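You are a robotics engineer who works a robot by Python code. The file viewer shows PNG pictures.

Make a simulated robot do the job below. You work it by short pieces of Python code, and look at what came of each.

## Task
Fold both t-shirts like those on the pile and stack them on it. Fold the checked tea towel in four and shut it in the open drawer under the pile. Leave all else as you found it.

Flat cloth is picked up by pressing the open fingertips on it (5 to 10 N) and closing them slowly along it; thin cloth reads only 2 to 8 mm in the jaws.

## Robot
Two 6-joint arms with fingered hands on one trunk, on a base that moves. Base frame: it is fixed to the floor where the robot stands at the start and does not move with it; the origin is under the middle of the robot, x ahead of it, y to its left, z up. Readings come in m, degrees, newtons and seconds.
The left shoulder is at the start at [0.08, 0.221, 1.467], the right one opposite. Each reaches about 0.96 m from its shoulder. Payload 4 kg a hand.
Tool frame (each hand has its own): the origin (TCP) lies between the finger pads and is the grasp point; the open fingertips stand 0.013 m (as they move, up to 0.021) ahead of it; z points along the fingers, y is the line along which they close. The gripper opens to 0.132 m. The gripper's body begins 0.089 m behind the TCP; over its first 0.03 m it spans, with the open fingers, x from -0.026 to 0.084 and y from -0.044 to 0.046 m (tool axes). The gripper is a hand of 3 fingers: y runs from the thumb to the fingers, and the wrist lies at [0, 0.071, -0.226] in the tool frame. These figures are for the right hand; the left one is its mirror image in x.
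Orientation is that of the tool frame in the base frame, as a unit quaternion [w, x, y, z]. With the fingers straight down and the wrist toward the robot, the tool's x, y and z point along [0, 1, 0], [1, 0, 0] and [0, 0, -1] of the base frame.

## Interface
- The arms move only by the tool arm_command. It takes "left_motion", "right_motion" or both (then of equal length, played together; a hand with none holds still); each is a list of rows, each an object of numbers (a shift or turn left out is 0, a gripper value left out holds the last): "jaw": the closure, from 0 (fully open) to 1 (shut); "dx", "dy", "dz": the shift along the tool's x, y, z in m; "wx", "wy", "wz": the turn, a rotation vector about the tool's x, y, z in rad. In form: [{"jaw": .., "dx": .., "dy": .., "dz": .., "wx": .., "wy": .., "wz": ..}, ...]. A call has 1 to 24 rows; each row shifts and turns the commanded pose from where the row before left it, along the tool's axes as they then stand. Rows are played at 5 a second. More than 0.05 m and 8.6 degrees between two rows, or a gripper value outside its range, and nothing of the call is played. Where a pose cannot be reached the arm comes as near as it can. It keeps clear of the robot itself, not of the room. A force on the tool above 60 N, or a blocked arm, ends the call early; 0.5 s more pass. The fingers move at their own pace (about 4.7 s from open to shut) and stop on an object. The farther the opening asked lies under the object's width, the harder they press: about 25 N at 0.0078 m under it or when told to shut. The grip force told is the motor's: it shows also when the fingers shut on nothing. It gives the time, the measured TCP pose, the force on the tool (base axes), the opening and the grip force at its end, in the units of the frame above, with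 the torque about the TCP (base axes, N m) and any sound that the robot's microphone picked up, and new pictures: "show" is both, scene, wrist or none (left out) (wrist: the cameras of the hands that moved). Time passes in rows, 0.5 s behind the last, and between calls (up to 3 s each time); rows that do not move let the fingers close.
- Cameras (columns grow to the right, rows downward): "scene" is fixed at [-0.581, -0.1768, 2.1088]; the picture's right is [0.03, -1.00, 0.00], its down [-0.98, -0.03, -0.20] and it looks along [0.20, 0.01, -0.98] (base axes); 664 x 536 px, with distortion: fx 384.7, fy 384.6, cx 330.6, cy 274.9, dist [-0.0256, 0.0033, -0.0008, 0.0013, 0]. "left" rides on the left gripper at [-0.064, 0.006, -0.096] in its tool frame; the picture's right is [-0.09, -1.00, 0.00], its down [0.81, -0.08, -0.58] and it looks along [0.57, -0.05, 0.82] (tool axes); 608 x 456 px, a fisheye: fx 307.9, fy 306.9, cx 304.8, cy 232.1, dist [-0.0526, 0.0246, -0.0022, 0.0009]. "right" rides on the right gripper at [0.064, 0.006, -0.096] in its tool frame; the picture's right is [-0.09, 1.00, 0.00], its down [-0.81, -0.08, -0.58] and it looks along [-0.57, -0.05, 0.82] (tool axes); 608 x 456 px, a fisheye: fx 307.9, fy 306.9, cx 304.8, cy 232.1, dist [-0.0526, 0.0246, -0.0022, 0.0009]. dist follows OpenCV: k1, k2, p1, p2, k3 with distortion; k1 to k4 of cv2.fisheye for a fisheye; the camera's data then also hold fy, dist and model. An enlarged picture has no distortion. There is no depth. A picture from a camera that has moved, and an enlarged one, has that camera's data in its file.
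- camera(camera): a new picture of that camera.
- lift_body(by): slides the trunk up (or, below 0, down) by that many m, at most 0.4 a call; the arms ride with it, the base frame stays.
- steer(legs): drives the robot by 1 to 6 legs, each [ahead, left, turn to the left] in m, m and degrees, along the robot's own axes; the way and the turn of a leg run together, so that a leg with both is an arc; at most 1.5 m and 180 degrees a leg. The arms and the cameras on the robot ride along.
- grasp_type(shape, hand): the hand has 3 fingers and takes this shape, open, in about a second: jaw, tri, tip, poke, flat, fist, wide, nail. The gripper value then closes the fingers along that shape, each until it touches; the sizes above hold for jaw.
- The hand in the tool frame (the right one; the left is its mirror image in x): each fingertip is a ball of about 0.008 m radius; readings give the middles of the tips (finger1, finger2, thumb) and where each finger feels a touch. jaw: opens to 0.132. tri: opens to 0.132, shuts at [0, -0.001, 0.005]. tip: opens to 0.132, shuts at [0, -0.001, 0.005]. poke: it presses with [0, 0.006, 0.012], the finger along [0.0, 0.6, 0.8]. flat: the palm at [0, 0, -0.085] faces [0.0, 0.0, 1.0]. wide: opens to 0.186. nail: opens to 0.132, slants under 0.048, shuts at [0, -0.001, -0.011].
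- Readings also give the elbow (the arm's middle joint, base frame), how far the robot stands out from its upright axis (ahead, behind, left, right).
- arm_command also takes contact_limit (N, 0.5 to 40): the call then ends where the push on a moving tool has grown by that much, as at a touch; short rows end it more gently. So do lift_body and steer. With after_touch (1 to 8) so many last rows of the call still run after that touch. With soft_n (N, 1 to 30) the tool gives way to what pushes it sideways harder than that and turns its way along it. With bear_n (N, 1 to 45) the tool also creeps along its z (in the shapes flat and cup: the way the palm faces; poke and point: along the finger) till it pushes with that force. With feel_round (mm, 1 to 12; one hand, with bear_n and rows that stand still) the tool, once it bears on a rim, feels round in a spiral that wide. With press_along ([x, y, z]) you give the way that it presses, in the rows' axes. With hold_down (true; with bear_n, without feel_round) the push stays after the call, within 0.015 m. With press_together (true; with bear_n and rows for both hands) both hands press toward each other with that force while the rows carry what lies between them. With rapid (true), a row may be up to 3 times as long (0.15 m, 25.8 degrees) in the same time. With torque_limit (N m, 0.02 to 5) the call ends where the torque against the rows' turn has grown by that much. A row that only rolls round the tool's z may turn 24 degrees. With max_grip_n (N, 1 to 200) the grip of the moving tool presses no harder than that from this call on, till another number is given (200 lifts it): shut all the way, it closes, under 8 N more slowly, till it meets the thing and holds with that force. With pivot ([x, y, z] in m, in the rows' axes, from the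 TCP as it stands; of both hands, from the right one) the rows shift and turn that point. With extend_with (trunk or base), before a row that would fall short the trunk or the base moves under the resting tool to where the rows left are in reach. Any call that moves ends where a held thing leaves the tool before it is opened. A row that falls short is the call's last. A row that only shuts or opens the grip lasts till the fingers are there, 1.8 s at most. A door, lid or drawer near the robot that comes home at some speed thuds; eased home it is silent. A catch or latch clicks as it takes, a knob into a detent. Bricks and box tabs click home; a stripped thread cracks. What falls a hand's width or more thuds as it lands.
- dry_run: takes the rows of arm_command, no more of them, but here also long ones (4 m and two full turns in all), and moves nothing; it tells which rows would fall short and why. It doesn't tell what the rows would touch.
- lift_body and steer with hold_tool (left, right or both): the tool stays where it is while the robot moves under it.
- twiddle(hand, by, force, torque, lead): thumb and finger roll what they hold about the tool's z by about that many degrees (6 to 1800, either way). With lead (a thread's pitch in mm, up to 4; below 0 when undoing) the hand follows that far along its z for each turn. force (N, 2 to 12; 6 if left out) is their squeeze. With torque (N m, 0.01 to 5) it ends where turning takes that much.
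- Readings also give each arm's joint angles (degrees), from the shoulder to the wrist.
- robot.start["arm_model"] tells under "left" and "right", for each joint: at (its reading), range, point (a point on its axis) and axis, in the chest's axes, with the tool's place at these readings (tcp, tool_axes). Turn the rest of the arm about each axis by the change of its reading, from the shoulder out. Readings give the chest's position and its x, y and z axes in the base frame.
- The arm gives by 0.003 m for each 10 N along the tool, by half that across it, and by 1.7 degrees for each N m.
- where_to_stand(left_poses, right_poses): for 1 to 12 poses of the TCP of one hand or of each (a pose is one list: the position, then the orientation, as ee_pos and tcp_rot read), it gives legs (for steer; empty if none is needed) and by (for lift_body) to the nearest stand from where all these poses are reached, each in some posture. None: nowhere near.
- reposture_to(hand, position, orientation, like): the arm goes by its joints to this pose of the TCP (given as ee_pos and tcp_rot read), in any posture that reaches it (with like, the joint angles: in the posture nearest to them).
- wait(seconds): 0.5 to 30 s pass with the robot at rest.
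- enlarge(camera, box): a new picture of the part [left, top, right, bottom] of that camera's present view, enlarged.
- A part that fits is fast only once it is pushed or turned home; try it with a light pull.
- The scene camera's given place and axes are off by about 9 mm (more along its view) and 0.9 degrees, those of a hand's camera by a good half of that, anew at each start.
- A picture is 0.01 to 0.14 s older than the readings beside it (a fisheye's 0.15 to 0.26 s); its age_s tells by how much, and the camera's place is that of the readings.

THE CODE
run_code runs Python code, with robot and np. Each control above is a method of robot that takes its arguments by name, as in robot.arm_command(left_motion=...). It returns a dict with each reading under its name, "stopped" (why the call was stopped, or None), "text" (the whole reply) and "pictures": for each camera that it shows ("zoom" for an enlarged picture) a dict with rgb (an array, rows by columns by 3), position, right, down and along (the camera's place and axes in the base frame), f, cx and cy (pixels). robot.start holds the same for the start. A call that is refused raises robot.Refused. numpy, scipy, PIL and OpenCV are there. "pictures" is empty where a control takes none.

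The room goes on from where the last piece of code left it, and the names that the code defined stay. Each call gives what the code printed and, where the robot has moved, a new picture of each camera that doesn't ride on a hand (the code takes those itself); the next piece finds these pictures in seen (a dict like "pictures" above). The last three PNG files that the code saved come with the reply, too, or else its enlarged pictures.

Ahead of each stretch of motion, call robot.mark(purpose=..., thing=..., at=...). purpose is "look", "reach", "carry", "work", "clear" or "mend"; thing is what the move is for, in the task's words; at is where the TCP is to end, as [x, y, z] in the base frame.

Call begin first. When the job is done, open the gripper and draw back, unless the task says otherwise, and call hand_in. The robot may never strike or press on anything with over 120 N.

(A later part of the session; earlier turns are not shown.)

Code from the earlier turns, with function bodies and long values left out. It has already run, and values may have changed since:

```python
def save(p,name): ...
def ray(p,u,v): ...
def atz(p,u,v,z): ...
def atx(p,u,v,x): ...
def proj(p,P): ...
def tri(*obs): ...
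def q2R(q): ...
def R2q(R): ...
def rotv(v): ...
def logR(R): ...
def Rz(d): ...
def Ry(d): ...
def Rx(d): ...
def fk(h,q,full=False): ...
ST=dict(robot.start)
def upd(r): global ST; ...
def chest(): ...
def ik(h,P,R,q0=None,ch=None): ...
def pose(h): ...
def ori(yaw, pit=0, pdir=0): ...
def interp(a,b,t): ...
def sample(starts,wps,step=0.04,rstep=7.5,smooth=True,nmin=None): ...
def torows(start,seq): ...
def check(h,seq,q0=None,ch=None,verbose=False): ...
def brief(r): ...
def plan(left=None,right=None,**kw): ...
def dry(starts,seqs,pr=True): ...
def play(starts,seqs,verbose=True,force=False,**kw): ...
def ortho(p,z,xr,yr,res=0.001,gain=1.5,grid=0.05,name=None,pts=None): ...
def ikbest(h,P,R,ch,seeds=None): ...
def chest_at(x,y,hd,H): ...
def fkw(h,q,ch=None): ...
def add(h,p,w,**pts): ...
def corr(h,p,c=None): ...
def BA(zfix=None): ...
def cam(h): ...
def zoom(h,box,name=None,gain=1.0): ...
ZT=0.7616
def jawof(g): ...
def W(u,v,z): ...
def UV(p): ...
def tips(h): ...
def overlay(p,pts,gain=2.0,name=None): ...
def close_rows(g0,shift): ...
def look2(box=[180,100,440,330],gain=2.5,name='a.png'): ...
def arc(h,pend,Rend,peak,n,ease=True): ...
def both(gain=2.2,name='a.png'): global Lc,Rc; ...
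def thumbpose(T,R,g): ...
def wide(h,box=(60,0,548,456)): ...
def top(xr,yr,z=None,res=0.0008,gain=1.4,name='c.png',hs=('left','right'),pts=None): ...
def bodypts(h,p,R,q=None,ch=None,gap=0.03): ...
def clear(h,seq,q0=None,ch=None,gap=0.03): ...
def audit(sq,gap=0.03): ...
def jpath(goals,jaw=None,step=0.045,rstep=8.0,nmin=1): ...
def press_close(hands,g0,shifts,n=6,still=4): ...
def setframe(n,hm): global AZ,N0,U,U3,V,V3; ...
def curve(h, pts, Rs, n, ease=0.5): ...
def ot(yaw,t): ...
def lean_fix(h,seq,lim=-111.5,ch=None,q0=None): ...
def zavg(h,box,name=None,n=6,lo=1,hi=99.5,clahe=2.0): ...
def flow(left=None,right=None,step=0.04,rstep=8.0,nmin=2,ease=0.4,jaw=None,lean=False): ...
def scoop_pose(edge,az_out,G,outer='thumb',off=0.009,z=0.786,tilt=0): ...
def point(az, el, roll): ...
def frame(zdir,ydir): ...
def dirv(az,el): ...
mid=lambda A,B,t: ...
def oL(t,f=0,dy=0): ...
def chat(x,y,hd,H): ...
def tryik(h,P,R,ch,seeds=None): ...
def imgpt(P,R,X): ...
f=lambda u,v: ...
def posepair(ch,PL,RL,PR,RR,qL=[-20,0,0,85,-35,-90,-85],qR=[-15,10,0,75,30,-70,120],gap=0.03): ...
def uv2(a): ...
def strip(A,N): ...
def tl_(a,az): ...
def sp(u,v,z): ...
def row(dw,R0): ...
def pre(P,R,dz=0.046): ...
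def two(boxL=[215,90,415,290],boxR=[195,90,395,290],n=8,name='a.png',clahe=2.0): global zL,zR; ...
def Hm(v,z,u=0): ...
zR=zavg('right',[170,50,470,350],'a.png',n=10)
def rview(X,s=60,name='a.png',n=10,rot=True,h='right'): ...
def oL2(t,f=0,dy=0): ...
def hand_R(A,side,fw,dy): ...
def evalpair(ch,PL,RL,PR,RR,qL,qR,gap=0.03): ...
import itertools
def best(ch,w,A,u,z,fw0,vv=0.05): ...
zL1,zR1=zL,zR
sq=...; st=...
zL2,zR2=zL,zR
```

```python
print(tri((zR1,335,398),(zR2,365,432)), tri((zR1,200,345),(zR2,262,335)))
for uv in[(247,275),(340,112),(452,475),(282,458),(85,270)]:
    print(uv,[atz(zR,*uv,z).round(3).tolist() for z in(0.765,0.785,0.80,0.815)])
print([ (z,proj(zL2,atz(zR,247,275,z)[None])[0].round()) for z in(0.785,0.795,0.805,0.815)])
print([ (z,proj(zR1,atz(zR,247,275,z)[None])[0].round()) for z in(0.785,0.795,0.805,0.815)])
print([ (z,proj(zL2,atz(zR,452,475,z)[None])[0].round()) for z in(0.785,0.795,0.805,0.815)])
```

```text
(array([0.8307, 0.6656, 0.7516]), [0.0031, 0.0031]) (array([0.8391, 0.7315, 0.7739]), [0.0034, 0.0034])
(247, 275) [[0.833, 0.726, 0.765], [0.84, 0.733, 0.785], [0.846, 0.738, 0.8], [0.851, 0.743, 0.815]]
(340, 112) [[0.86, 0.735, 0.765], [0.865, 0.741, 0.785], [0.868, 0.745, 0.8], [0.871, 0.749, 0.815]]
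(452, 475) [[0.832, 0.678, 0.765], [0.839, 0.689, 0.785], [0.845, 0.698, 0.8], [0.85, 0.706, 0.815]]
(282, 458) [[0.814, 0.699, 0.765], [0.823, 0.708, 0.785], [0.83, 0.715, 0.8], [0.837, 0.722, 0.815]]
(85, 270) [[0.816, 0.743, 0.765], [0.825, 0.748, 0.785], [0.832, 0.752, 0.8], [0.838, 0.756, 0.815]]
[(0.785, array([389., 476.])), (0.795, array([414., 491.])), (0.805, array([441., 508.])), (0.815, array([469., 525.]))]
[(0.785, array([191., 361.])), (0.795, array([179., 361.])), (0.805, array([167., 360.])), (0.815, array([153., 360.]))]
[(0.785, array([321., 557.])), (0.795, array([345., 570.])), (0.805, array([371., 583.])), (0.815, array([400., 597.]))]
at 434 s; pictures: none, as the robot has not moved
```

```python
robot.mark(purpose='mend',thing='teal t-shirt: take both hem corners to pull the hem flat',at=[0.743,0.782,0.785])
Rl=ori(-165,4,20)
st,sq=flow(left=[([0.7405,0.782,0.815],Rl),([0.7405,0.783,0.785],Rl)],right=[([0.872,0.73,0.862],ori(-32,2,50))],jaw={'left':0.028,'right':0.03},step=0.02)
audit(sq,0.035);print(check('left',sq['left']),check('right',sq['right']))
r=play(st,sq)
two([215,100,415,300],[200,100,420,320],n=10,clahe=2.5);print(tips('left'))
```

```text
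left 5 {'wall': 0.029, 'far': 0.456, 'sill': 0.455, 'top': 0.052, 'ik': 0.0} [ -13.  -15.    0.   99.   -7.  -40. -171.]
right 5 {'wall': 0.065, 'far': 0.276, 'sill': 0.226, 'top': 0.133, 'ik': 0.0} [-24.  25.   0.  66.  39. -97.  79.]
between 0.018
(0.0, np.float64(8.3), array([ -13.,  -15.,    0.,   99.,   -7.,  -40., -171.]), array([ -17.,  -20.,    0.,   99.,  -21.,  -45., -171.]), array([ -13.,  -15.,    0.,  111.,   -6.,  -40., -153.])) (0.0, np.float64(1.4), array([-24.,  25.,   0.,  66.,  39., -97.,  79.]), array([-25.,  25.,   0.,  66.,  39., -97.,  79.]), array([-24.,  25.,   0.,  66.,  40., -93.,  84.]))
t=435.6 stopped=None
 left p=[0.7408, 0.7829, 0.7854] F=[-0.2, -0.8, 0.2] gap=0.0282 gf=0.1 q=[-12.7, -15.7, 0.0, 99.9, -6.1, -40.3, -171.5]
 right p=[0.8722, 0.7303, 0.8622] F=[-0.4, -0.5, 0.6] gap=0.0295 gf=0.1 q=[-23.6, 24.0, 0.0, 66.6, 39.4, -96.5, 79.2]
[[0.7175 0.7895 0.7795]
 [0.7224 0.7659 0.7776]
 [0.7635 0.789  0.7829]]
at 436 s; pictures: scene, a.png
```

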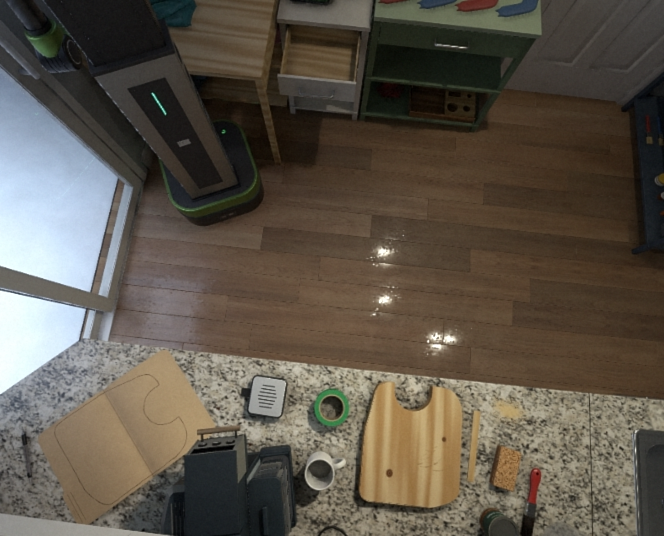

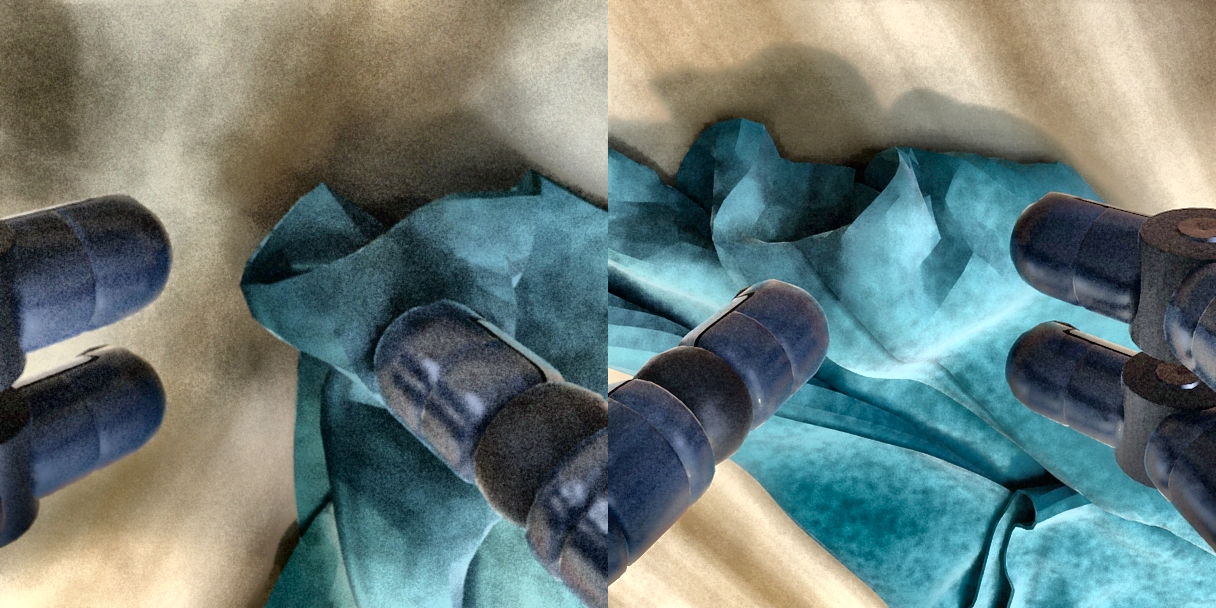

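```python
r=upd(robot.arm_command(left_motion=[dict(dz=0.003,dx=-0.002)]+close_rows(0.028,-0.008)));brief(r);print(ST['left_fingertips'])
Rr=ori(-28,-2,50)
st,sq=flow(left=[([0.742,0.783,0.795],ori(-150,12,10)),([0.728,0.775,0.805],ori(-128,26,0))],right=[([0.848,0.722,0.85],Rr),([0.8385,0.722,0.822],Rr),([0.8385,0.722,0.794],Rr)],step=0.02)
audit(sq,0.03);print(check('left',sq['left']),check('right',sq['right']))
r=play(st,sq)
two([150,60,470,380],[200,100,420,320],n=10,clahe=2.5);print(tips('right'))
```

```text
t=438.2 stopped=None
 left p=[0.7478, 0.7868, 0.7833] F=[-0.5, -0.3, 0.3] gap=0.0 gf=25.4 q=[-12.2, -14.6, 0.0, 98.5, -5.6, -40.1, -172.3]
 right p=[0.872, 0.7304, 0.8622] F=[-0.3, -0.4, 0.9] gap=0.0295 gf=0.1 q=[-23.6, 24.1, 0.0, 66.6, 39.4, -96.6, 79.3]
[[-0.0124, 0.0046, 0.0055], [0.0119, 0.003, 0.0071], [0.0008, -0.0037, 0.0053]]
left 7 {'wall': 0.027, 'far': 0.455, 'sill': 0.455, 'top': 0.052, 'ik': 0.0} [-21. -25.   0. 104. -54. -38. -89.]
right 7 {'wall': 0.077, 'far': 0.281, 'sill': 0.231, 'top': 0.064, 'ik': 0.0} [-26.  26.   0.  52.  39. -91.  72.]
between 0.027
(0.0, np.float64(14.9), array([-21., -25.,   0., 104., -54., -38., -89.]), array([ -21.,  -25.,    0.,   99.,  -54.,  -38., -164.]), array([-13., -16.,   0., 104., -11., -35., -89.])) (0.0, np.float64(3.7), array([-26.,  26.,   0.,  52.,  39., -91.,  72.]), array([-26.,  24.,   0.,  52.,  39., -99.,  72.]), array([-24.,  26.,   0.,  66.,  39., -91.,  79.]))
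t=440.6 stopped=None
 left p=[0.7285, 0.7756, 0.805] F=[-0.9, -1.0, 0.0] gap=0.0 gf=24.7 q=[-21.0, -25.4, 0.0, 103.8, -53.8, -37.8, -89.3]
 right p=[0.8384, 0.7216, 0.794] F=[-0.1, 0.0, 1.3] gap=0.0295 gf=0.0 q=[-25.8, 25.5, 0.0, 52.6, 38.5, -91.1, 72.8]
[[0.8643 0.7214 0.7878]
 [0.8526 0.7003 0.7898]
 [0.8172 0.7323 0.79  ]]
at 441 s; pictures: scene, a.png
```

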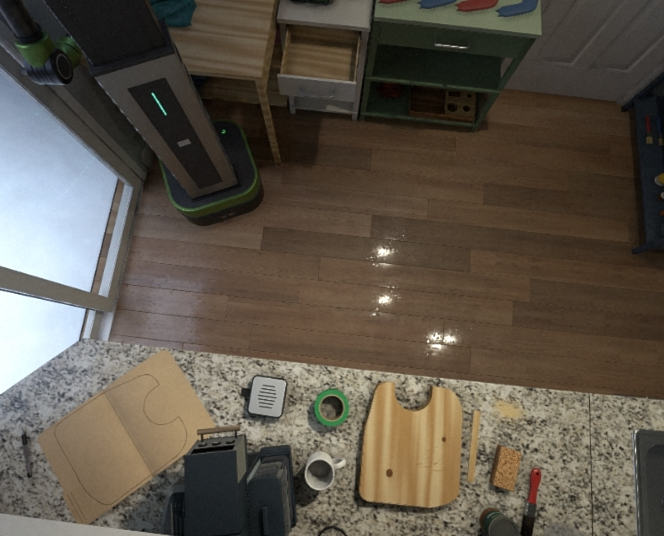

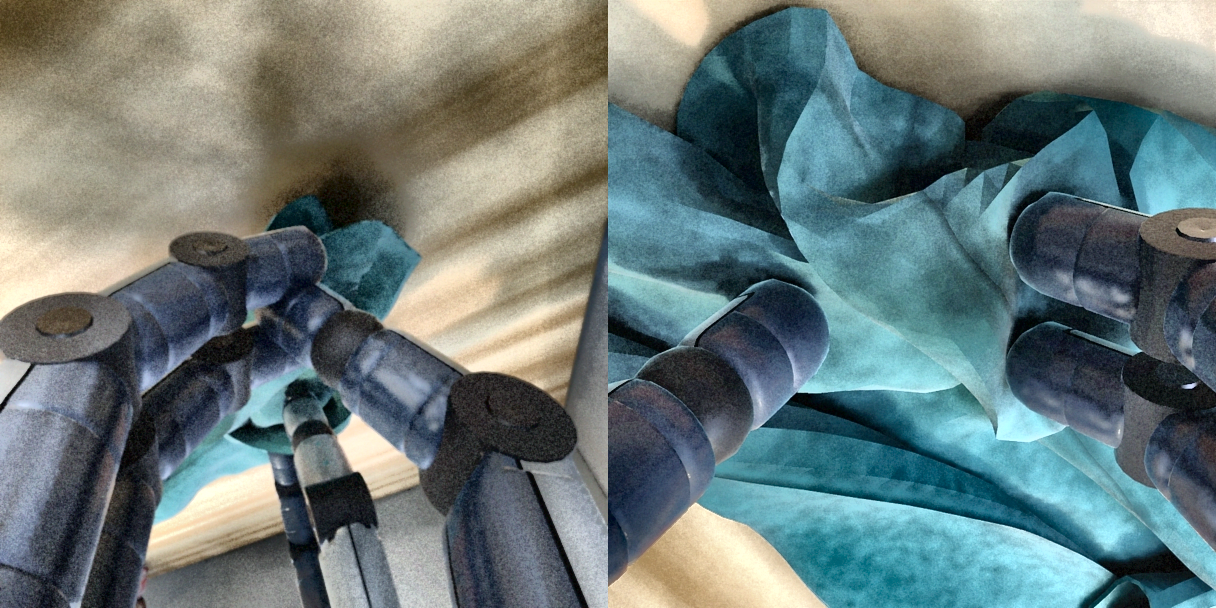

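```python
r=upd(robot.arm_command(right_motion=[dict(dz=0.002)]+close_rows(0.0295,0.006)));brief(r);print(ST['right_fingertips'])
st,sq=flow(left=[([0.735,0.772,0.825],ori(-140,15,10))],right=[([0.86,0.722,0.825],ori(-27,3,50)),([0.915,0.722,0.84],ori(-22,10,50))],step=0.015)
audit(sq,0.02)
r=play(st,sq)
both(name='b.png')
two([150,60,470,380],[130,20,470,360],n=8,clahe=2.5)
```

```text
t=443.1 stopped=None
 left p=[0.7285, 0.7755, 0.8052] F=[-1.2, -1.1, -0.2] gap=0.0 gf=2.7 q=[-20.9, -25.4, 0.0, 103.8, -53.7, -37.7, -89.3]
 right p=[0.8441, 0.719, 0.7921] F=[-0.2, -0.3, 0.7] gap=0.0087 gf=24.7 q=[-25.2, 26.0, 0.0, 51.3, 38.3, -90.9, 71.9]
[[0.0118, 0.0056, 0.0026], [-0.0121, 0.0059, 0.0021], [-0.0002, -0.0055, -0.0009]]
left 8 {'wall': 0.055, 'far': 0.486, 'sill': 0.485, 'top': 0.055, 'ik': 0.0} [ -22.  -21.    0.  108.  -39.  -45. -120.]
right 8 {'wall': 0.081, 'far': 0.247, 'sill': 0.197, 'top': 0.073, 'ik': 0.0} [-20.  26.   0.  59.  37. -95.  60.]
between 0.068
t=445.7 stopped=None
 left p=[0.7351, 0.7719, 0.825] F=[-0.9, -0.6, -0.2] gap=0.0 gf=3.2 q=[-22.1, -21.7, 0.0, 108.0, -39.1, -45.2, -119.3]
 right p=[0.915, 0.7223, 0.8397] F=[0.1, -1.2, -0.2] gap=0.0068 gf=24.8 q=[-20.0, 26.1, 0.0, 59.8, 36.6, -95.1, 60.9]
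at 446 s; pictures: scene, b.png, a.png
```

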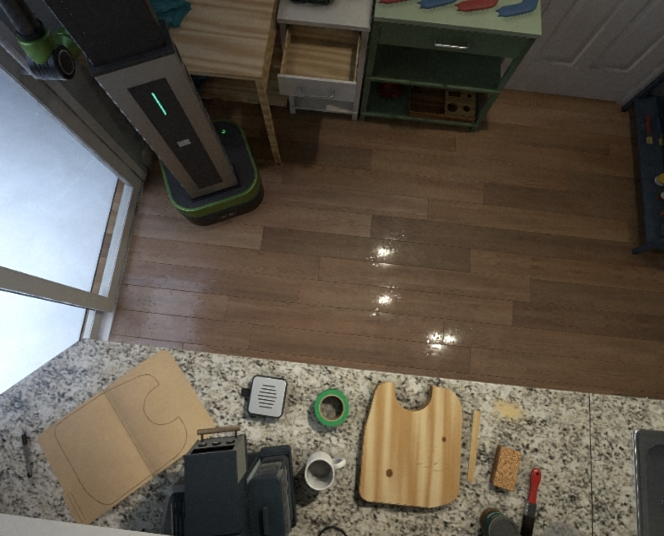

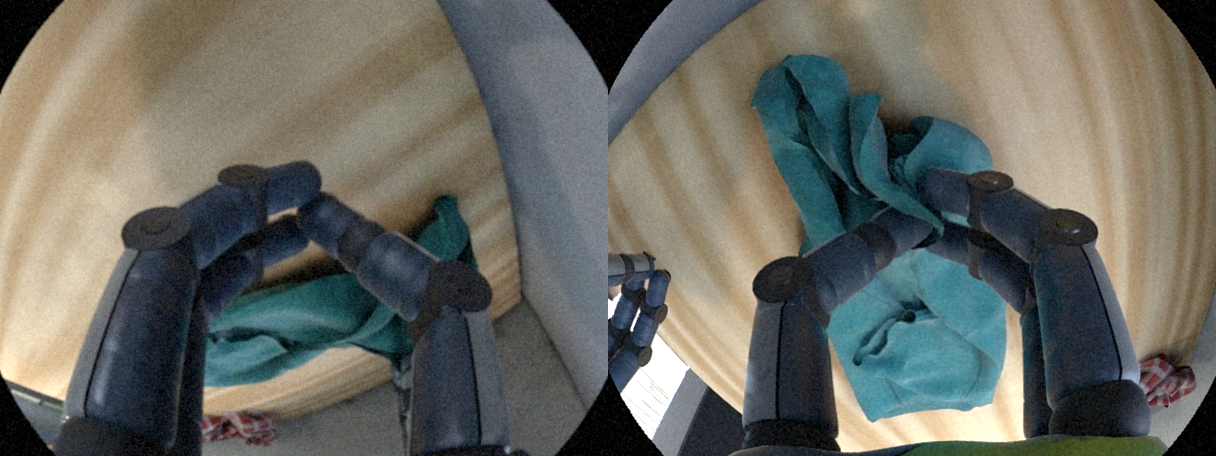

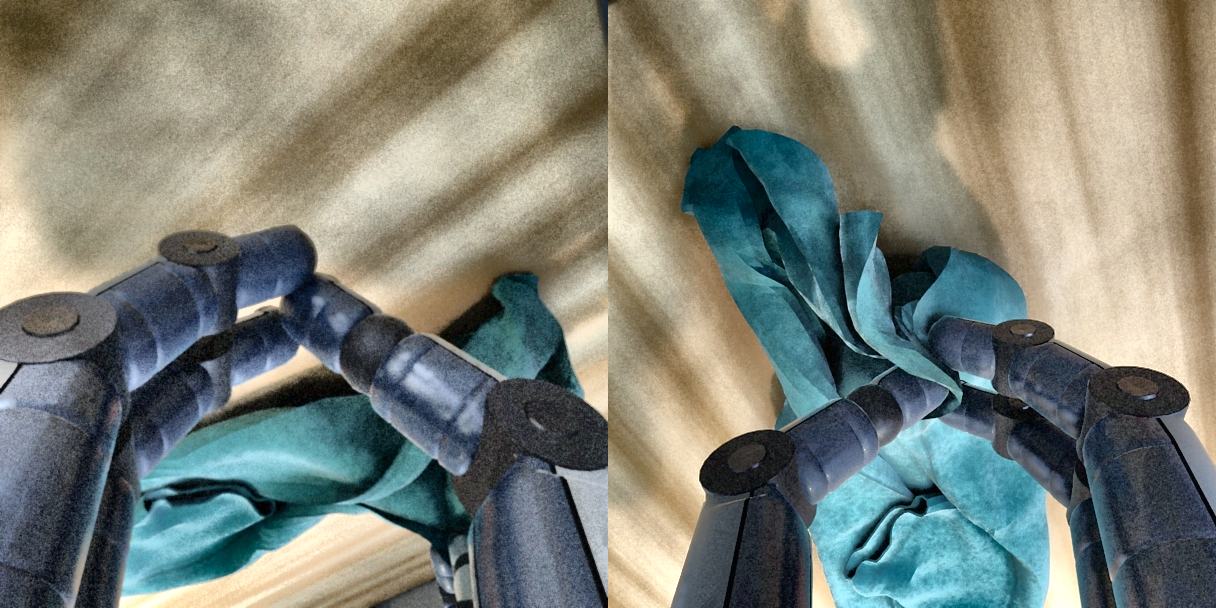

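```python
zR1=zavg('right',[130,40,290,200],'b.png',n=16,clahe=3)
st,sq=flow(left=[([0.79,0.785,0.85],ori(-140,22,20))],right=[([0.925,0.712,0.84],ori(-45,0,50))],jaw={'left':0.036},step=0.02)
audit(sq,0.036);print(check('left',sq['left']),check('right',sq['right']))
r=play(st,sq)
two([230,90,430,290],[100,60,300,260],n=14,clahe=3)
top((0.72,0.98),(0.58,0.86),z=ZT+0.02,res=0.0005,gain=3,name='c.png')
```

```text
left 4 {'wall': 0.046, 'far': 0.436, 'sill': 0.446, 'top': 0.084, 'ik': 0.0} [ -23.  -16.    0.  105.  -47.  -44. -115.]
right 4 {'wall': 0.087, 'far': 0.227, 'sill': 0.177, 'top': 0.109, 'ik': 0.0} [-18.  29.   0.  55.  40. -88.  82.]
between 0.074
(0.0, np.float64(2.4), array([ -23.,  -16.,    0.,  105.,  -47.,  -44., -115.]), array([ -23.,  -20.,    0.,  105.,  -47.,  -45., -119.]), array([ -22.,  -16.,    0.,  107.,  -41.,  -44., -115.])) (0.0, np.float64(6.3), array([-18.,  29.,   0.,  55.,  40., -88.,  82.]), array([-20.,  27.,   0.,  55.,  37., -94.,  65.]), array([-18.,  29.,   0.,  58.,  40., -88.,  82.]))
t=447.4 stopped=None
 left p=[0.79, 0.7849, 0.8492] F=[-1.3, -0.7, -0.2] gap=0.0378 gf=0.1 q=[-22.7, -16.6, 0.0, 105.3, -47.0, -43.2, -114.9]
 right p=[0.9246, 0.7118, 0.84] F=[-0.1, 0.0, 0.6] gap=0.0068 gf=25.2 q=[-18.1, 28.4, 0.0, 55.8, 40.3, -88.5, 82.4]
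at 448 s; pictures: scene, b.png, a.png, c.png
```

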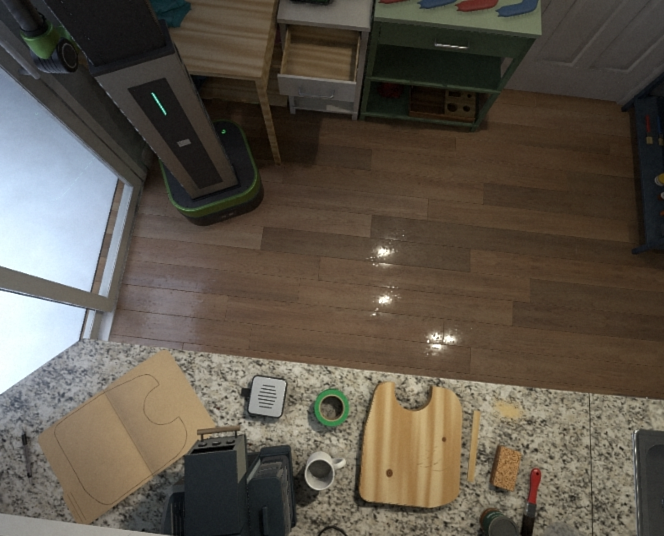

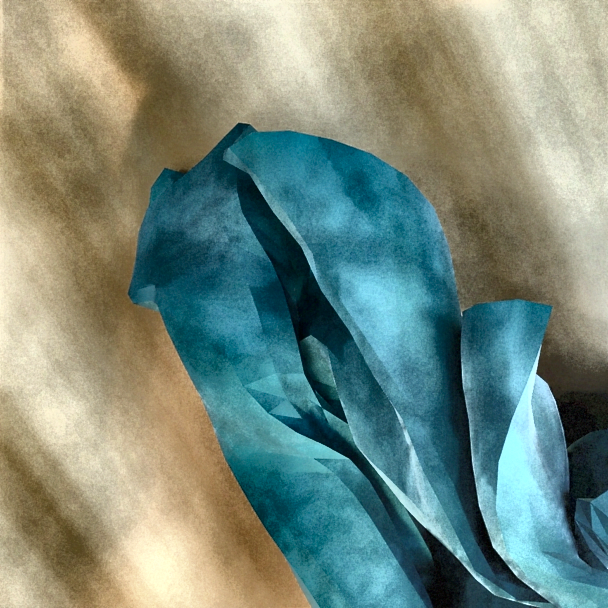

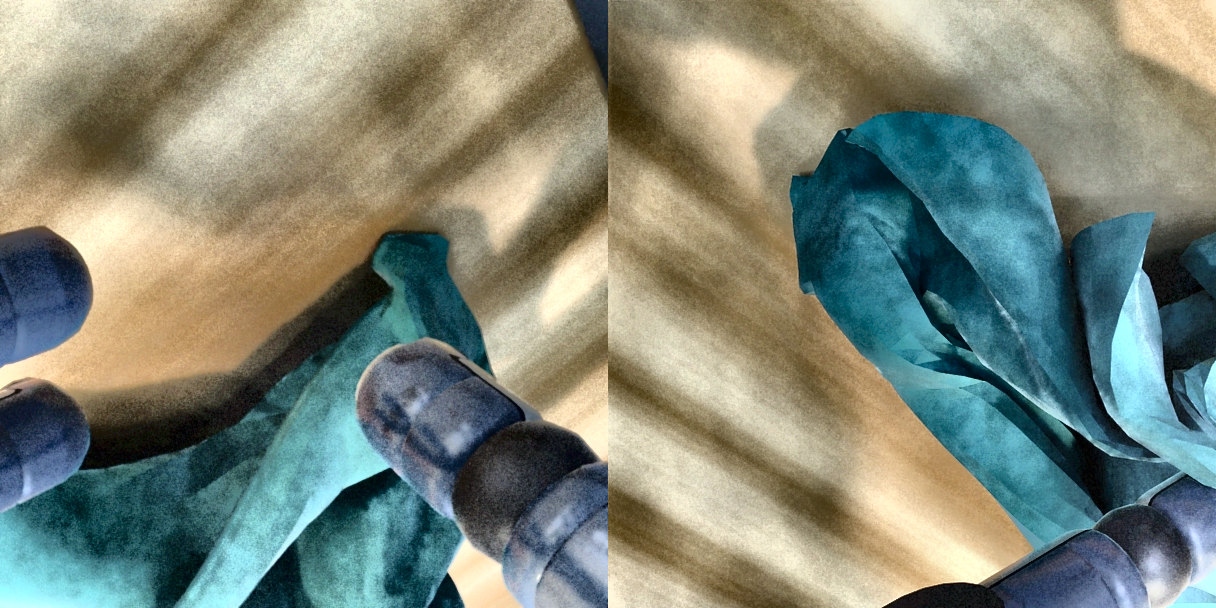

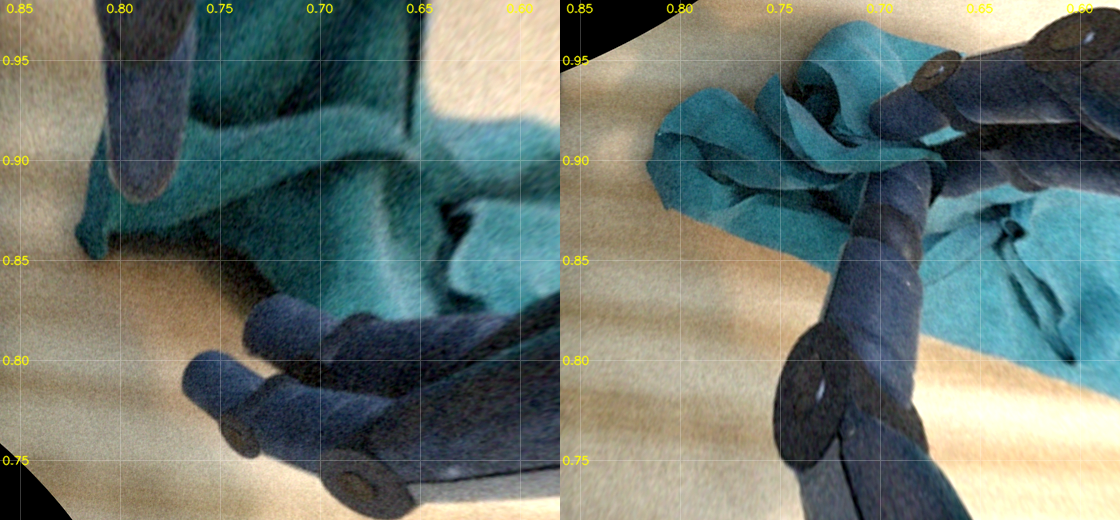

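```python
for k,a,b in [('tip',(372,262),(195,292)),('tip2',(447,238),(184,178)),('tip2b',(385,233),(184,178)),('notch',(392,290),(207,296)),('B',(490,365),(235,132))]:
    print(k,tri((zL,*a),(zR,*b)))
for k,a,b in [('tip',(130,297),(195,292)),('tip2',(163,170),(184,178)),('B',(243,125),(235,132)),('pleat',(247,385),(300,355)),('lobe',(315,275),(330,215))]:
    print(k,tri((zR1,*a),(zR,*b)))
for uv in[(340,345),(290,420),(230,520),(340,490),(400,330)]:
    print(uv,[(atz(zL,*uv,z).round(3).tolist(),proj(zR,atz(zL,*uv,z)[None])[0].round().tolist()) for z in(0.775,0.79,0.805)])
```

```text
tip (array([0.8667, 0.8088, 0.7684]), [0.002, 0.002])
tip2 (array([0.8879, 0.8252, 0.7598]), [0.0002, 0.0002])
tip2b (array([0.8824, 0.8211, 0.7506]), [0.0077, 0.0077])
notch (array([0.872 , 0.8059, 0.775 ]), [0.0001, 0.0001])
B (array([0.9144, 0.8105, 0.7832]), [0.0005, 0.0005])
tip (array([0.8018, 0.8424, 0.6638]), [0.0023, 0.0023])
tip2 (array([0.8152, 0.8824, 0.6071]), [0.0021, 0.0021])
B (array([0.8461, 0.8782, 0.5995]), [0.0023, 0.0023])
pleat (array([0.8357, 0.7939, 0.7137]), [0.0027, 0.0027])
lobe (array([0.8353, 0.8319, 0.5833]), [0.0009, 0.0009])
(340, 345) [([0.874, 0.786, 0.775], [285.0, 341.0]), ([0.858, 0.789, 0.79], [223.0, 401.0]), ([0.842, 0.792, 0.805], [155.0, 466.0])]
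(290, 420) [([0.882, 0.76, 0.775], [389.0, 377.0]), ([0.865, 0.766, 0.79], [322.0, 433.0]), ([0.849, 0.771, 0.805], [249.0, 494.0])]
(230, 520) [([0.898, 0.721, 0.775], [540.0, 421.0]), ([0.879, 0.731, 0.79], [466.0, 472.0]), ([0.861, 0.74, 0.805], [386.0, 528.0])]
(340, 490) [([0.924, 0.749, 0.775], [511.0, 282.0]), ([0.903, 0.756, 0.79], [430.0, 349.0]), ([0.882, 0.762, 0.805], [343.0, 421.0])]
(400, 330) [([0.886, 0.8, 0.775], [253.0, 269.0]), ([0.869, 0.801, 0.79], [189.0, 338.0]), ([0.851, 0.803, 0.805], [121.0, 412.0])]
at 448 s; pictures: none, as the robot has not moved
```

```python
ch=chest();out=[]
for yl,ty,tx,yr,dr in itertools.product((-135,-150,-165),(0,8),(4,12),(-10,-45),(0,0.02)):
    RL=tl_(ty,90)@tl_(tx,0)@ori(yl);PL=np.array([0.876,0.793,0.779]);PR=np.array([0.925+dr/2,0.712-dr,0.84]);RR=ori(yr,2,50)
    ql,el,qr,er,d=evalpair(ch,PL,RL,PR,RR,ST['left_joint angles'],ST['right_joint angles'])
    m,_,_=clear('left',[[PL,RL,None]],ql)
    out.append((round(d,3),m['wall'],yl,ty,tx,yr,dr,round(el,3),round(er,3),ql.round().astype(int).tolist()))
for o in sorted(out,key=lambda o:-min(o[0],o[1]))[:14]: print(o)
```

```text
(np.float64(0.032), 0.035, -135, 8, 12, -10, 0.02, 0.0, 0.0, [-22, 4, 0, 76, -49, -46, -110])
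(np.float64(0.03), 0.035, -135, 8, 12, -45, 0.02, 0.0, 0.0, [-22, 4, 0, 76, -49, -46, -110])
(np.float64(0.035), 0.026, -150, 8, 12, -10, 0.02, 0.0, 0.0, [-20, 2, 0, 78, -40, -36, -130])
(np.float64(0.035), 0.026, -150, 8, 12, -45, 0.02, 0.0, 0.0, [-20, 2, 0, 78, -40, -36, -130])
(np.float64(0.027), 0.025, -150, 8, 4, -10, 0.02, 0.0, 0.0, [-20, 6, 0, 75, -35, -44, -136])
(np.float64(0.027), 0.024, -135, 0, 12, -10, 0, 0.0, 0.0, [-18, 3, 0, 78, -37, -44, -117])
(np.float64(0.046), 0.024, -135, 0, 12, -10, 0.02, 0.0, 0.0, [-18, 3, 0, 78, -37, -44, -117])
(np.float64(0.025), 0.024, -135, 0, 12, -45, 0, 0.0, 0.0, [-18, 3, 0, 78, -37, -44, -117])
(np.float64(0.041), 0.024, -135, 0, 12, -45, 0.02, 0.0, 0.0, [-18, 3, 0, 78, -37, -44, -117])
(np.float64(0.024), 0.036, -135, 8, 4, -10, 0.02, 0.0, 0.0, [-22, 8, 0, 73, -44, -53, -117])
(np.float64(0.033), 0.023, -135, 0, 4, -10, 0.02, 0.0, 0.0, [-18, 8, 0, 75, -33, -51, -124])
(np.float64(0.03), 0.023, -135, 0, 4, -45, 0.02, 0.0, 0.0, [-18, 8, 0, 75, -33, -51, -124])
(np.float64(0.021), 0.025, -150, 8, 4, -45, 0.02, 0.0, 0.0, [-20, 6, 0, 75, -35, -44, -136])
(np.float64(0.021), 0.026, -150, 8, 12, -10, 0, 0.0, 0.0, [-20, 2, 0, 78, -40, -36, -130])
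at 448 s; pictures: none, as the robot has not moved
```

```python
RL=tl_(5,90)@tl_(10,0)@ori(-148)
st,sq=flow(left=[([0.872,0.785,0.822],RL)],right=[([0.932,0.695,0.838],ori(-25,4,50))],jaw={'left':0.034},step=0.02)
audit(sq,0.034)
r=play(st,sq)
two([215,90,415,290],[120,30,360,270],n=12,clahe=3)
p=cam('left');im=ortho(p,0.778,(0.80,0.96),(0.70,0.86),res=0.0003,gain=3,name='c.png',grid=0.02)
```

```text
left 6 {'wall': 0.03, 'far': 0.338, 'sill': 0.338, 'top': 0.081, 'ik': 0.0} [ -20.    1.    0.   88.  -31.  -46. -137.]
right 6 {'wall': 0.096, 'far': 0.215, 'sill': 0.165, 'top': 0.108, 'ik': 0.0} [-17.  30.   0.  53.  36. -98.  63.]
between 0.041
t=449.4 stopped=None
 left p=[0.8725, 0.7849, 0.8228] F=[-0.9, -0.7, 0.3] gap=0.0325 gf=0.0 q=[-20.1, 0.6, 0.0, 88.4, -31.4, -45.9, -136.8]
 right p=[0.9321, 0.6951, 0.838] F=[-0.8, -0.9, 0.4] gap=0.0065 gf=25.2 q=[-16.9, 29.3, 0.0, 54.4, 36.3, -98.2, 63.2]
at 449 s; pictures: scene, a.png, c.png
```

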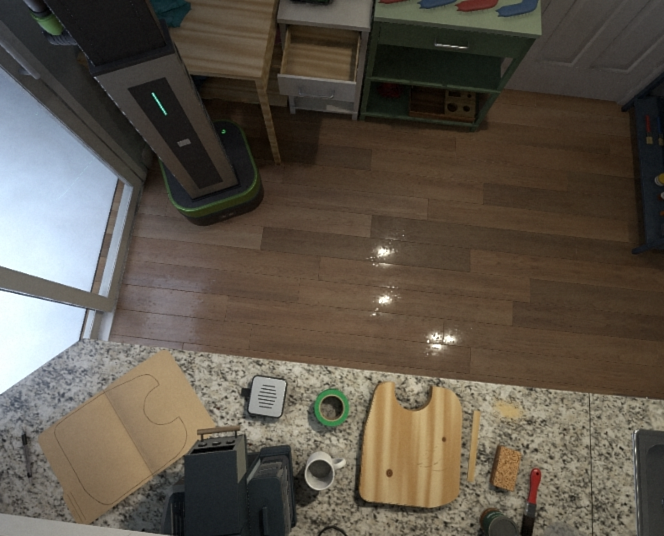

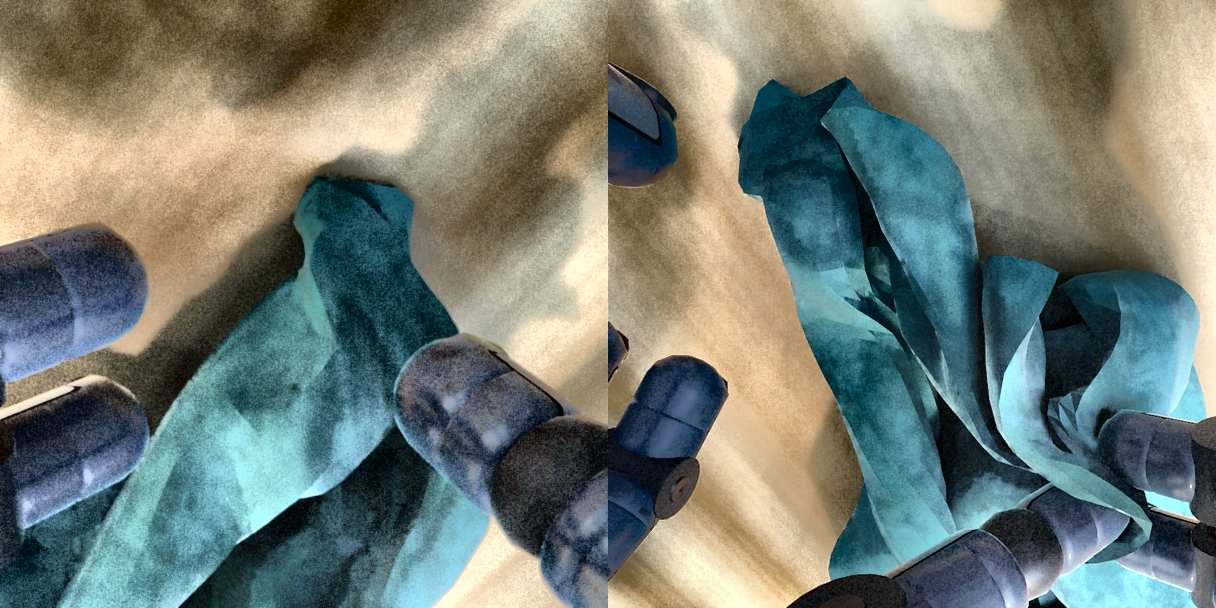

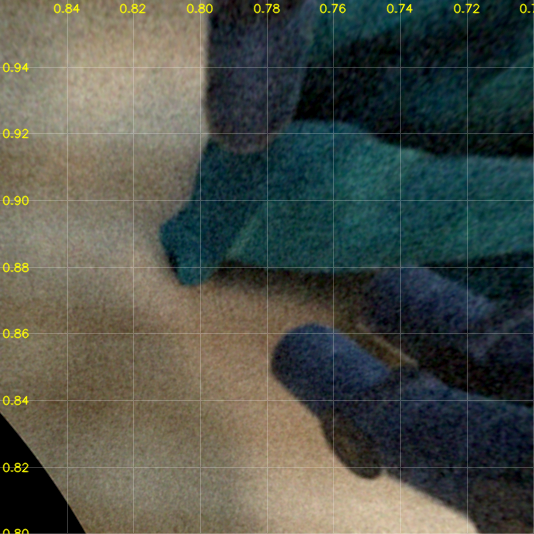

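```python
st,sq=flow(left=[([0.8865,0.781,0.80],RL),([0.8875,0.782,0.781],RL)],step=0.015)
audit(sq,0.034)
r=play(st,sq)
r=upd(robot.arm_command(left_motion=[{}]*4,bear_n=5));brief(r);print(tips('left'))
two([215,90,415,290],[120,30,360,270],n=8,clahe=3)
```

```text
left 4 {'wall': 0.032, 'far': 0.323, 'sill': 0.322, 'top': 0.04, 'ik': 0.0} [ -21.    5.    0.   76.  -36.  -40. -130.]
between 0.023
t=450.6 stopped=None
 left p=[0.8874, 0.7817, 0.7808] F=[-0.5, -0.4, 0.2] gap=0.0325 gf=0.1 q=[-20.7, 4.3, 0.0, 76.9, -36.6, -39.8, -129.7]
 right p=[0.9318, 0.6951, 0.8381] F=[-0.4, -0.9, 0.0] gap=0.0065 gf=25.1 q=[-16.9, 29.3, 0.0, 54.4, 36.3, -98.2, 63.2]
t=452.1 stopped=None
 left p=[0.8875, 0.7817, 0.7786] F=[-1.8, -1.1, 3.6] gap=0.0347 gf=0.0 q=[-20.6, 4.5, 0.0, 76.3, -36.7, -39.5, -129.5]
 right p=[0.9318, 0.6951, 0.8383] F=[-0.4, -0.8, 0.2] gap=0.0065 gf=25.1 q=[-16.9, 29.4, 0.0, 54.2, 36.3, -98.2, 63.2]
[[0.8608 0.7796 0.7685]
 [0.8731 0.7584 0.7699]
 [0.9099 0.7961 0.7797]]
at 452 s; pictures: scene, a.png
```

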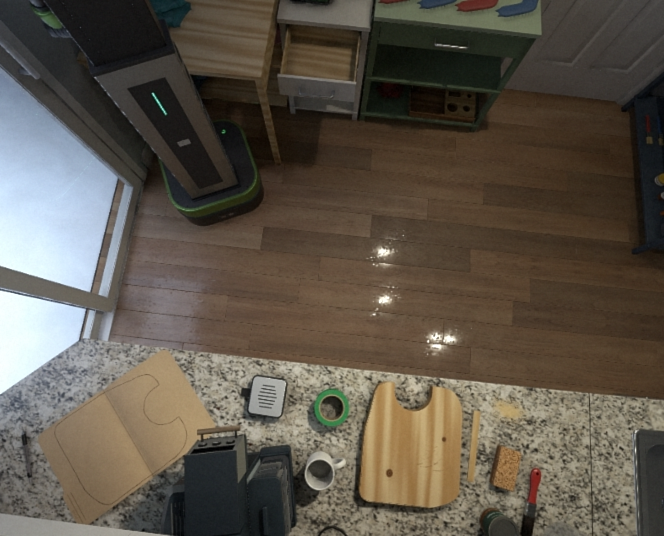

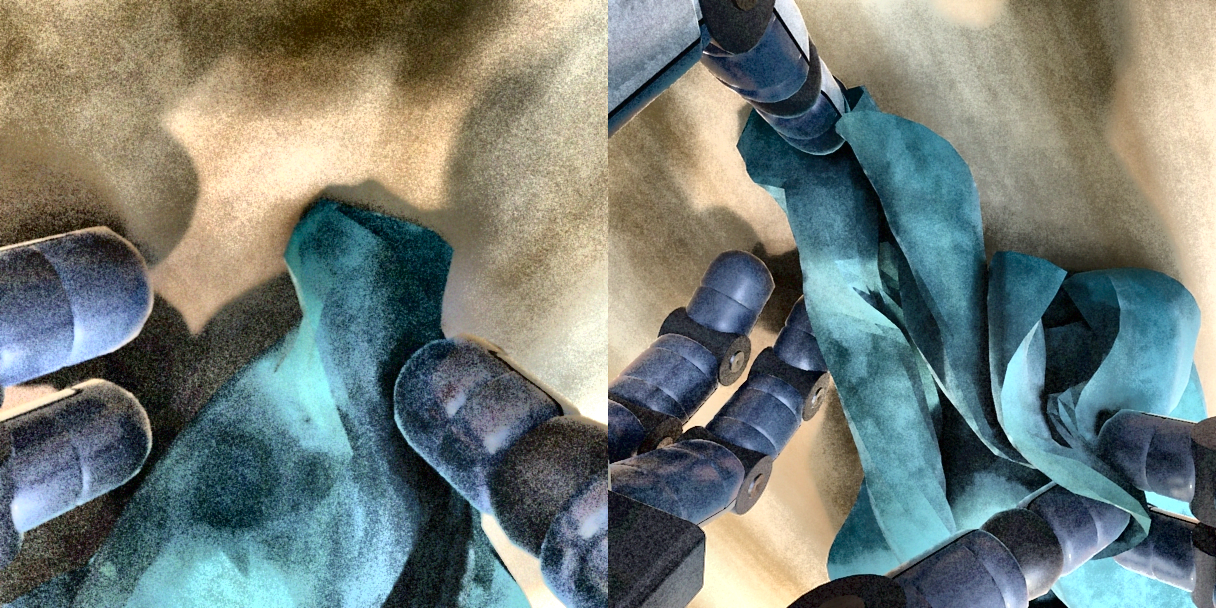

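```python
r=upd(robot.arm_command(left_motion=[dict(wx=-0.05)]*2,bear_n=4,pivot=[0,0.026,0.005]));print(tips('left'))
r=press_close(['left'],0.034,{'left':-0.006},n=4,still=0);print(ST['left_fingertips'])
st,sq=flow(left=[([0.885,0.783,0.805],ori(-148,6,20)),([0.835,0.778,0.83],ori(-150,8,20))],step=0.015)
audit(sq,0.02)
r=play(st,sq)
r=upd(robot.wait(seconds=0.5));brief(r)
both(name='b.png')
two([150,60,470,380],[60,20,420,380],n=8,clahe=2.5)
```

```text
[[0.8624 0.7803 0.7691]
 [0.8733 0.7587 0.7708]
 [0.9108 0.7968 0.7753]]
t=458.8 stopped=None
 left p=[0.893, 0.7851, 0.7754] F=[-1.3, -1.0, 4.3] gap=0.0 gf=24.8 q=[-18.7, 8.2, 0.0, 73.0, -28.7, -42.6, -136.8]
 right p=[0.9316, 0.6949, 0.8383] F=[-0.3, -0.9, 0.1] gap=0.0065 gf=25.0 q=[-16.9, 29.3, 0.0, 54.3, 36.3, -98.2, 63.2]
[[-0.012, 0.0037, 0.0054], [0.0124, 0.0048, 0.0051], [0.0002, -0.0065, 0.0027]]
left 7 {'wall': 0.024, 'far': 0.317, 'sill': 0.305, 'top': 0.052, 'ik': 0.0} [ -19.   -4.    0.   95.  -25.  -49. -143.]
between 0.019
t=460.7 stopped=None
 left p=[0.8347, 0.778, 0.8288] F=[-0.4, -0.7, 0.0] gap=0.0 gf=24.8 q=[-19.5, -3.9, 0.0, 95.3, -25.5, -49.5, -142.6]
 right p=[0.9319, 0.6949, 0.8383] F=[-0.2, -0.7, 0.1] gap=0.0065 gf=25.2 q=[-16.8, 29.4, 0.0, 54.2, 36.3, -98.2, 63.2]
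t=461.3 stopped=None
 left p=[0.8349, 0.7779, 0.8287] F=[-0.4, -0.8, -0.1] gap=0.0 gf=24.8 q=[-19.5, -3.9, 0.0, 95.2, -25.5, -49.5, -142.6]
 right p=[0.9321, 0.6949, 0.8383] F=[-0.3, -0.9, 0.2] gap=0.0065 gf=25.2 q=[-16.8, 29.4, 0.0, 54.2, 36.3, -98.2, 63.2]
at 461 s; pictures: scene, b.png, a.png
```

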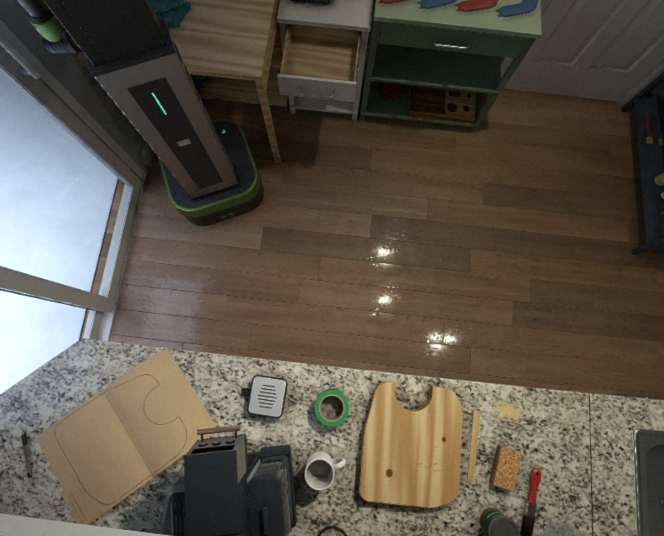

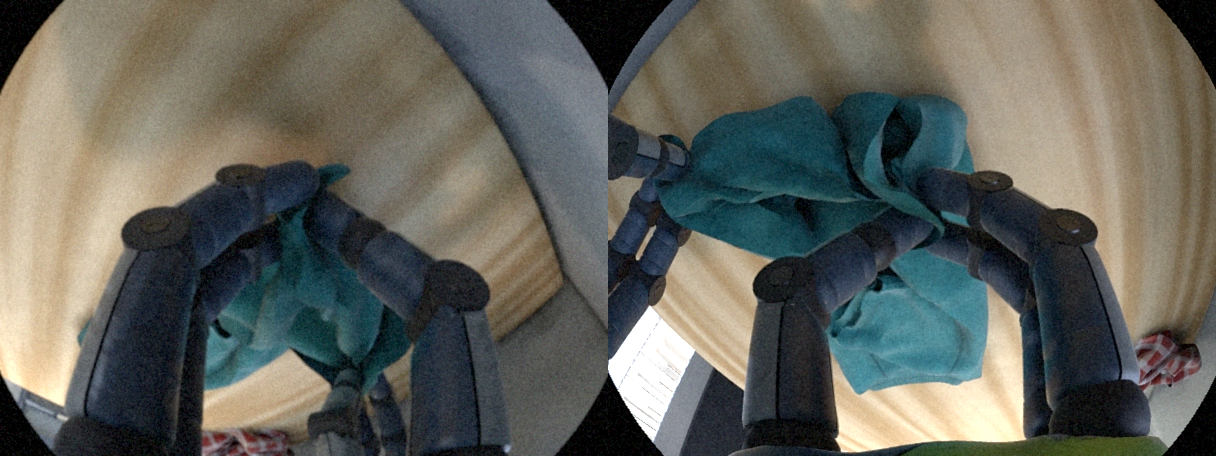

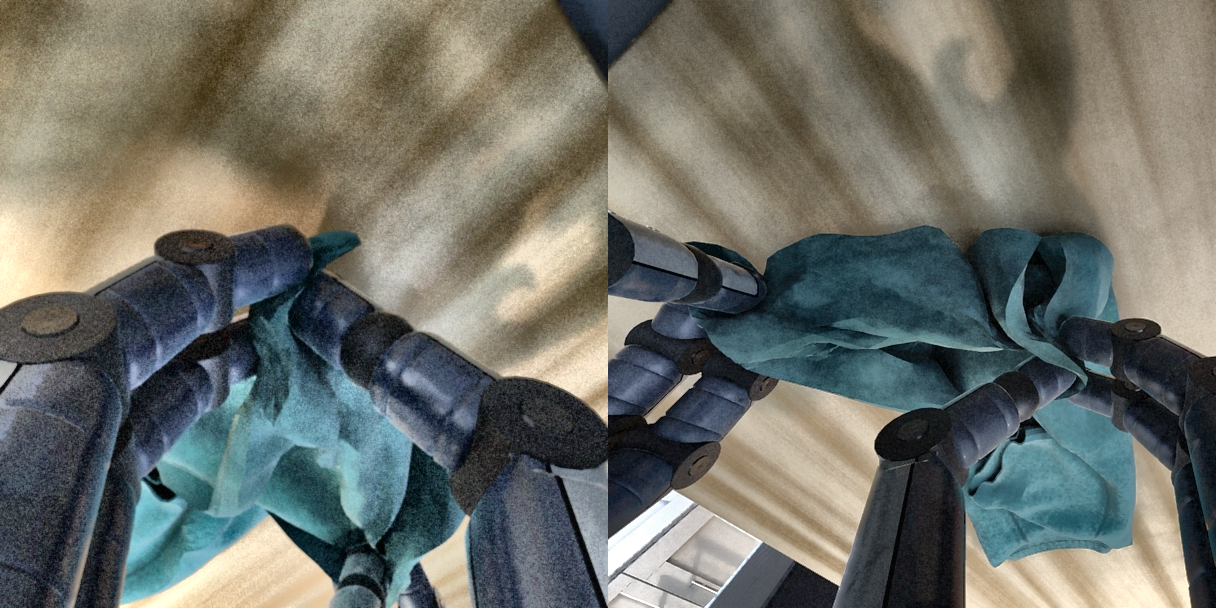

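```python
st,sq=flow(left=[([0.776,0.778,0.84],ori(-152,8,60))],right=[([0.968,0.698,0.845],ori(-20,16,50))],step=0.008)
audit(sq,0.02)
r=play(st,sq,contact_limit=3.5)
both(name='b.png')
two([150,60,470,380],[60,20,420,380],n=8,clahe=2.5)
zs=zavg('scene',[130,0,230,45],'c.png',n=4,clahe=2)
```

```text
left 9 {'wall': 0.036, 'far': 0.378, 'sill': 0.371, 'top': 0.093, 'ik': 0.0} [ -22.  -11.    0.  104.  -28.  -54. -145.]
right 9 {'wall': 0.107, 'far': 0.205, 'sill': 0.155, 'top': 0.109, 'ik': 0.0} [-14.  27.   0.  58.  36. -95.  51.]
between 0.06
STOP stopped in row 6 (right hand): the force on the tool changed by as much as was asked; the commanded pose now lies on the row's line, as far along as the tool got []
t=463.3 stopped=stopped in row 6 (right hand): the force on the tool changed by as much as was asked; the commanded pose now lies on the row's line, as far along as the tool got
 left p=[0.811, 0.7782, 0.8338] F=[1.5, -2.2, -0.3] gap=0.0 gf=25.3 q=[-20.3, -7.0, 0.0, 99.3, -26.7, -51.4, -144.2]
 right p=[0.9476, 0.6968, 0.8412] F=[-2.8, -0.1, -0.1] gap=0.0065 gf=24.6 q=[-15.7, 27.4, 0.0, 57.9, 36.1, -96.6, 57.5]
at 463 s; pictures: scene, b.png, a.png, c.png
```

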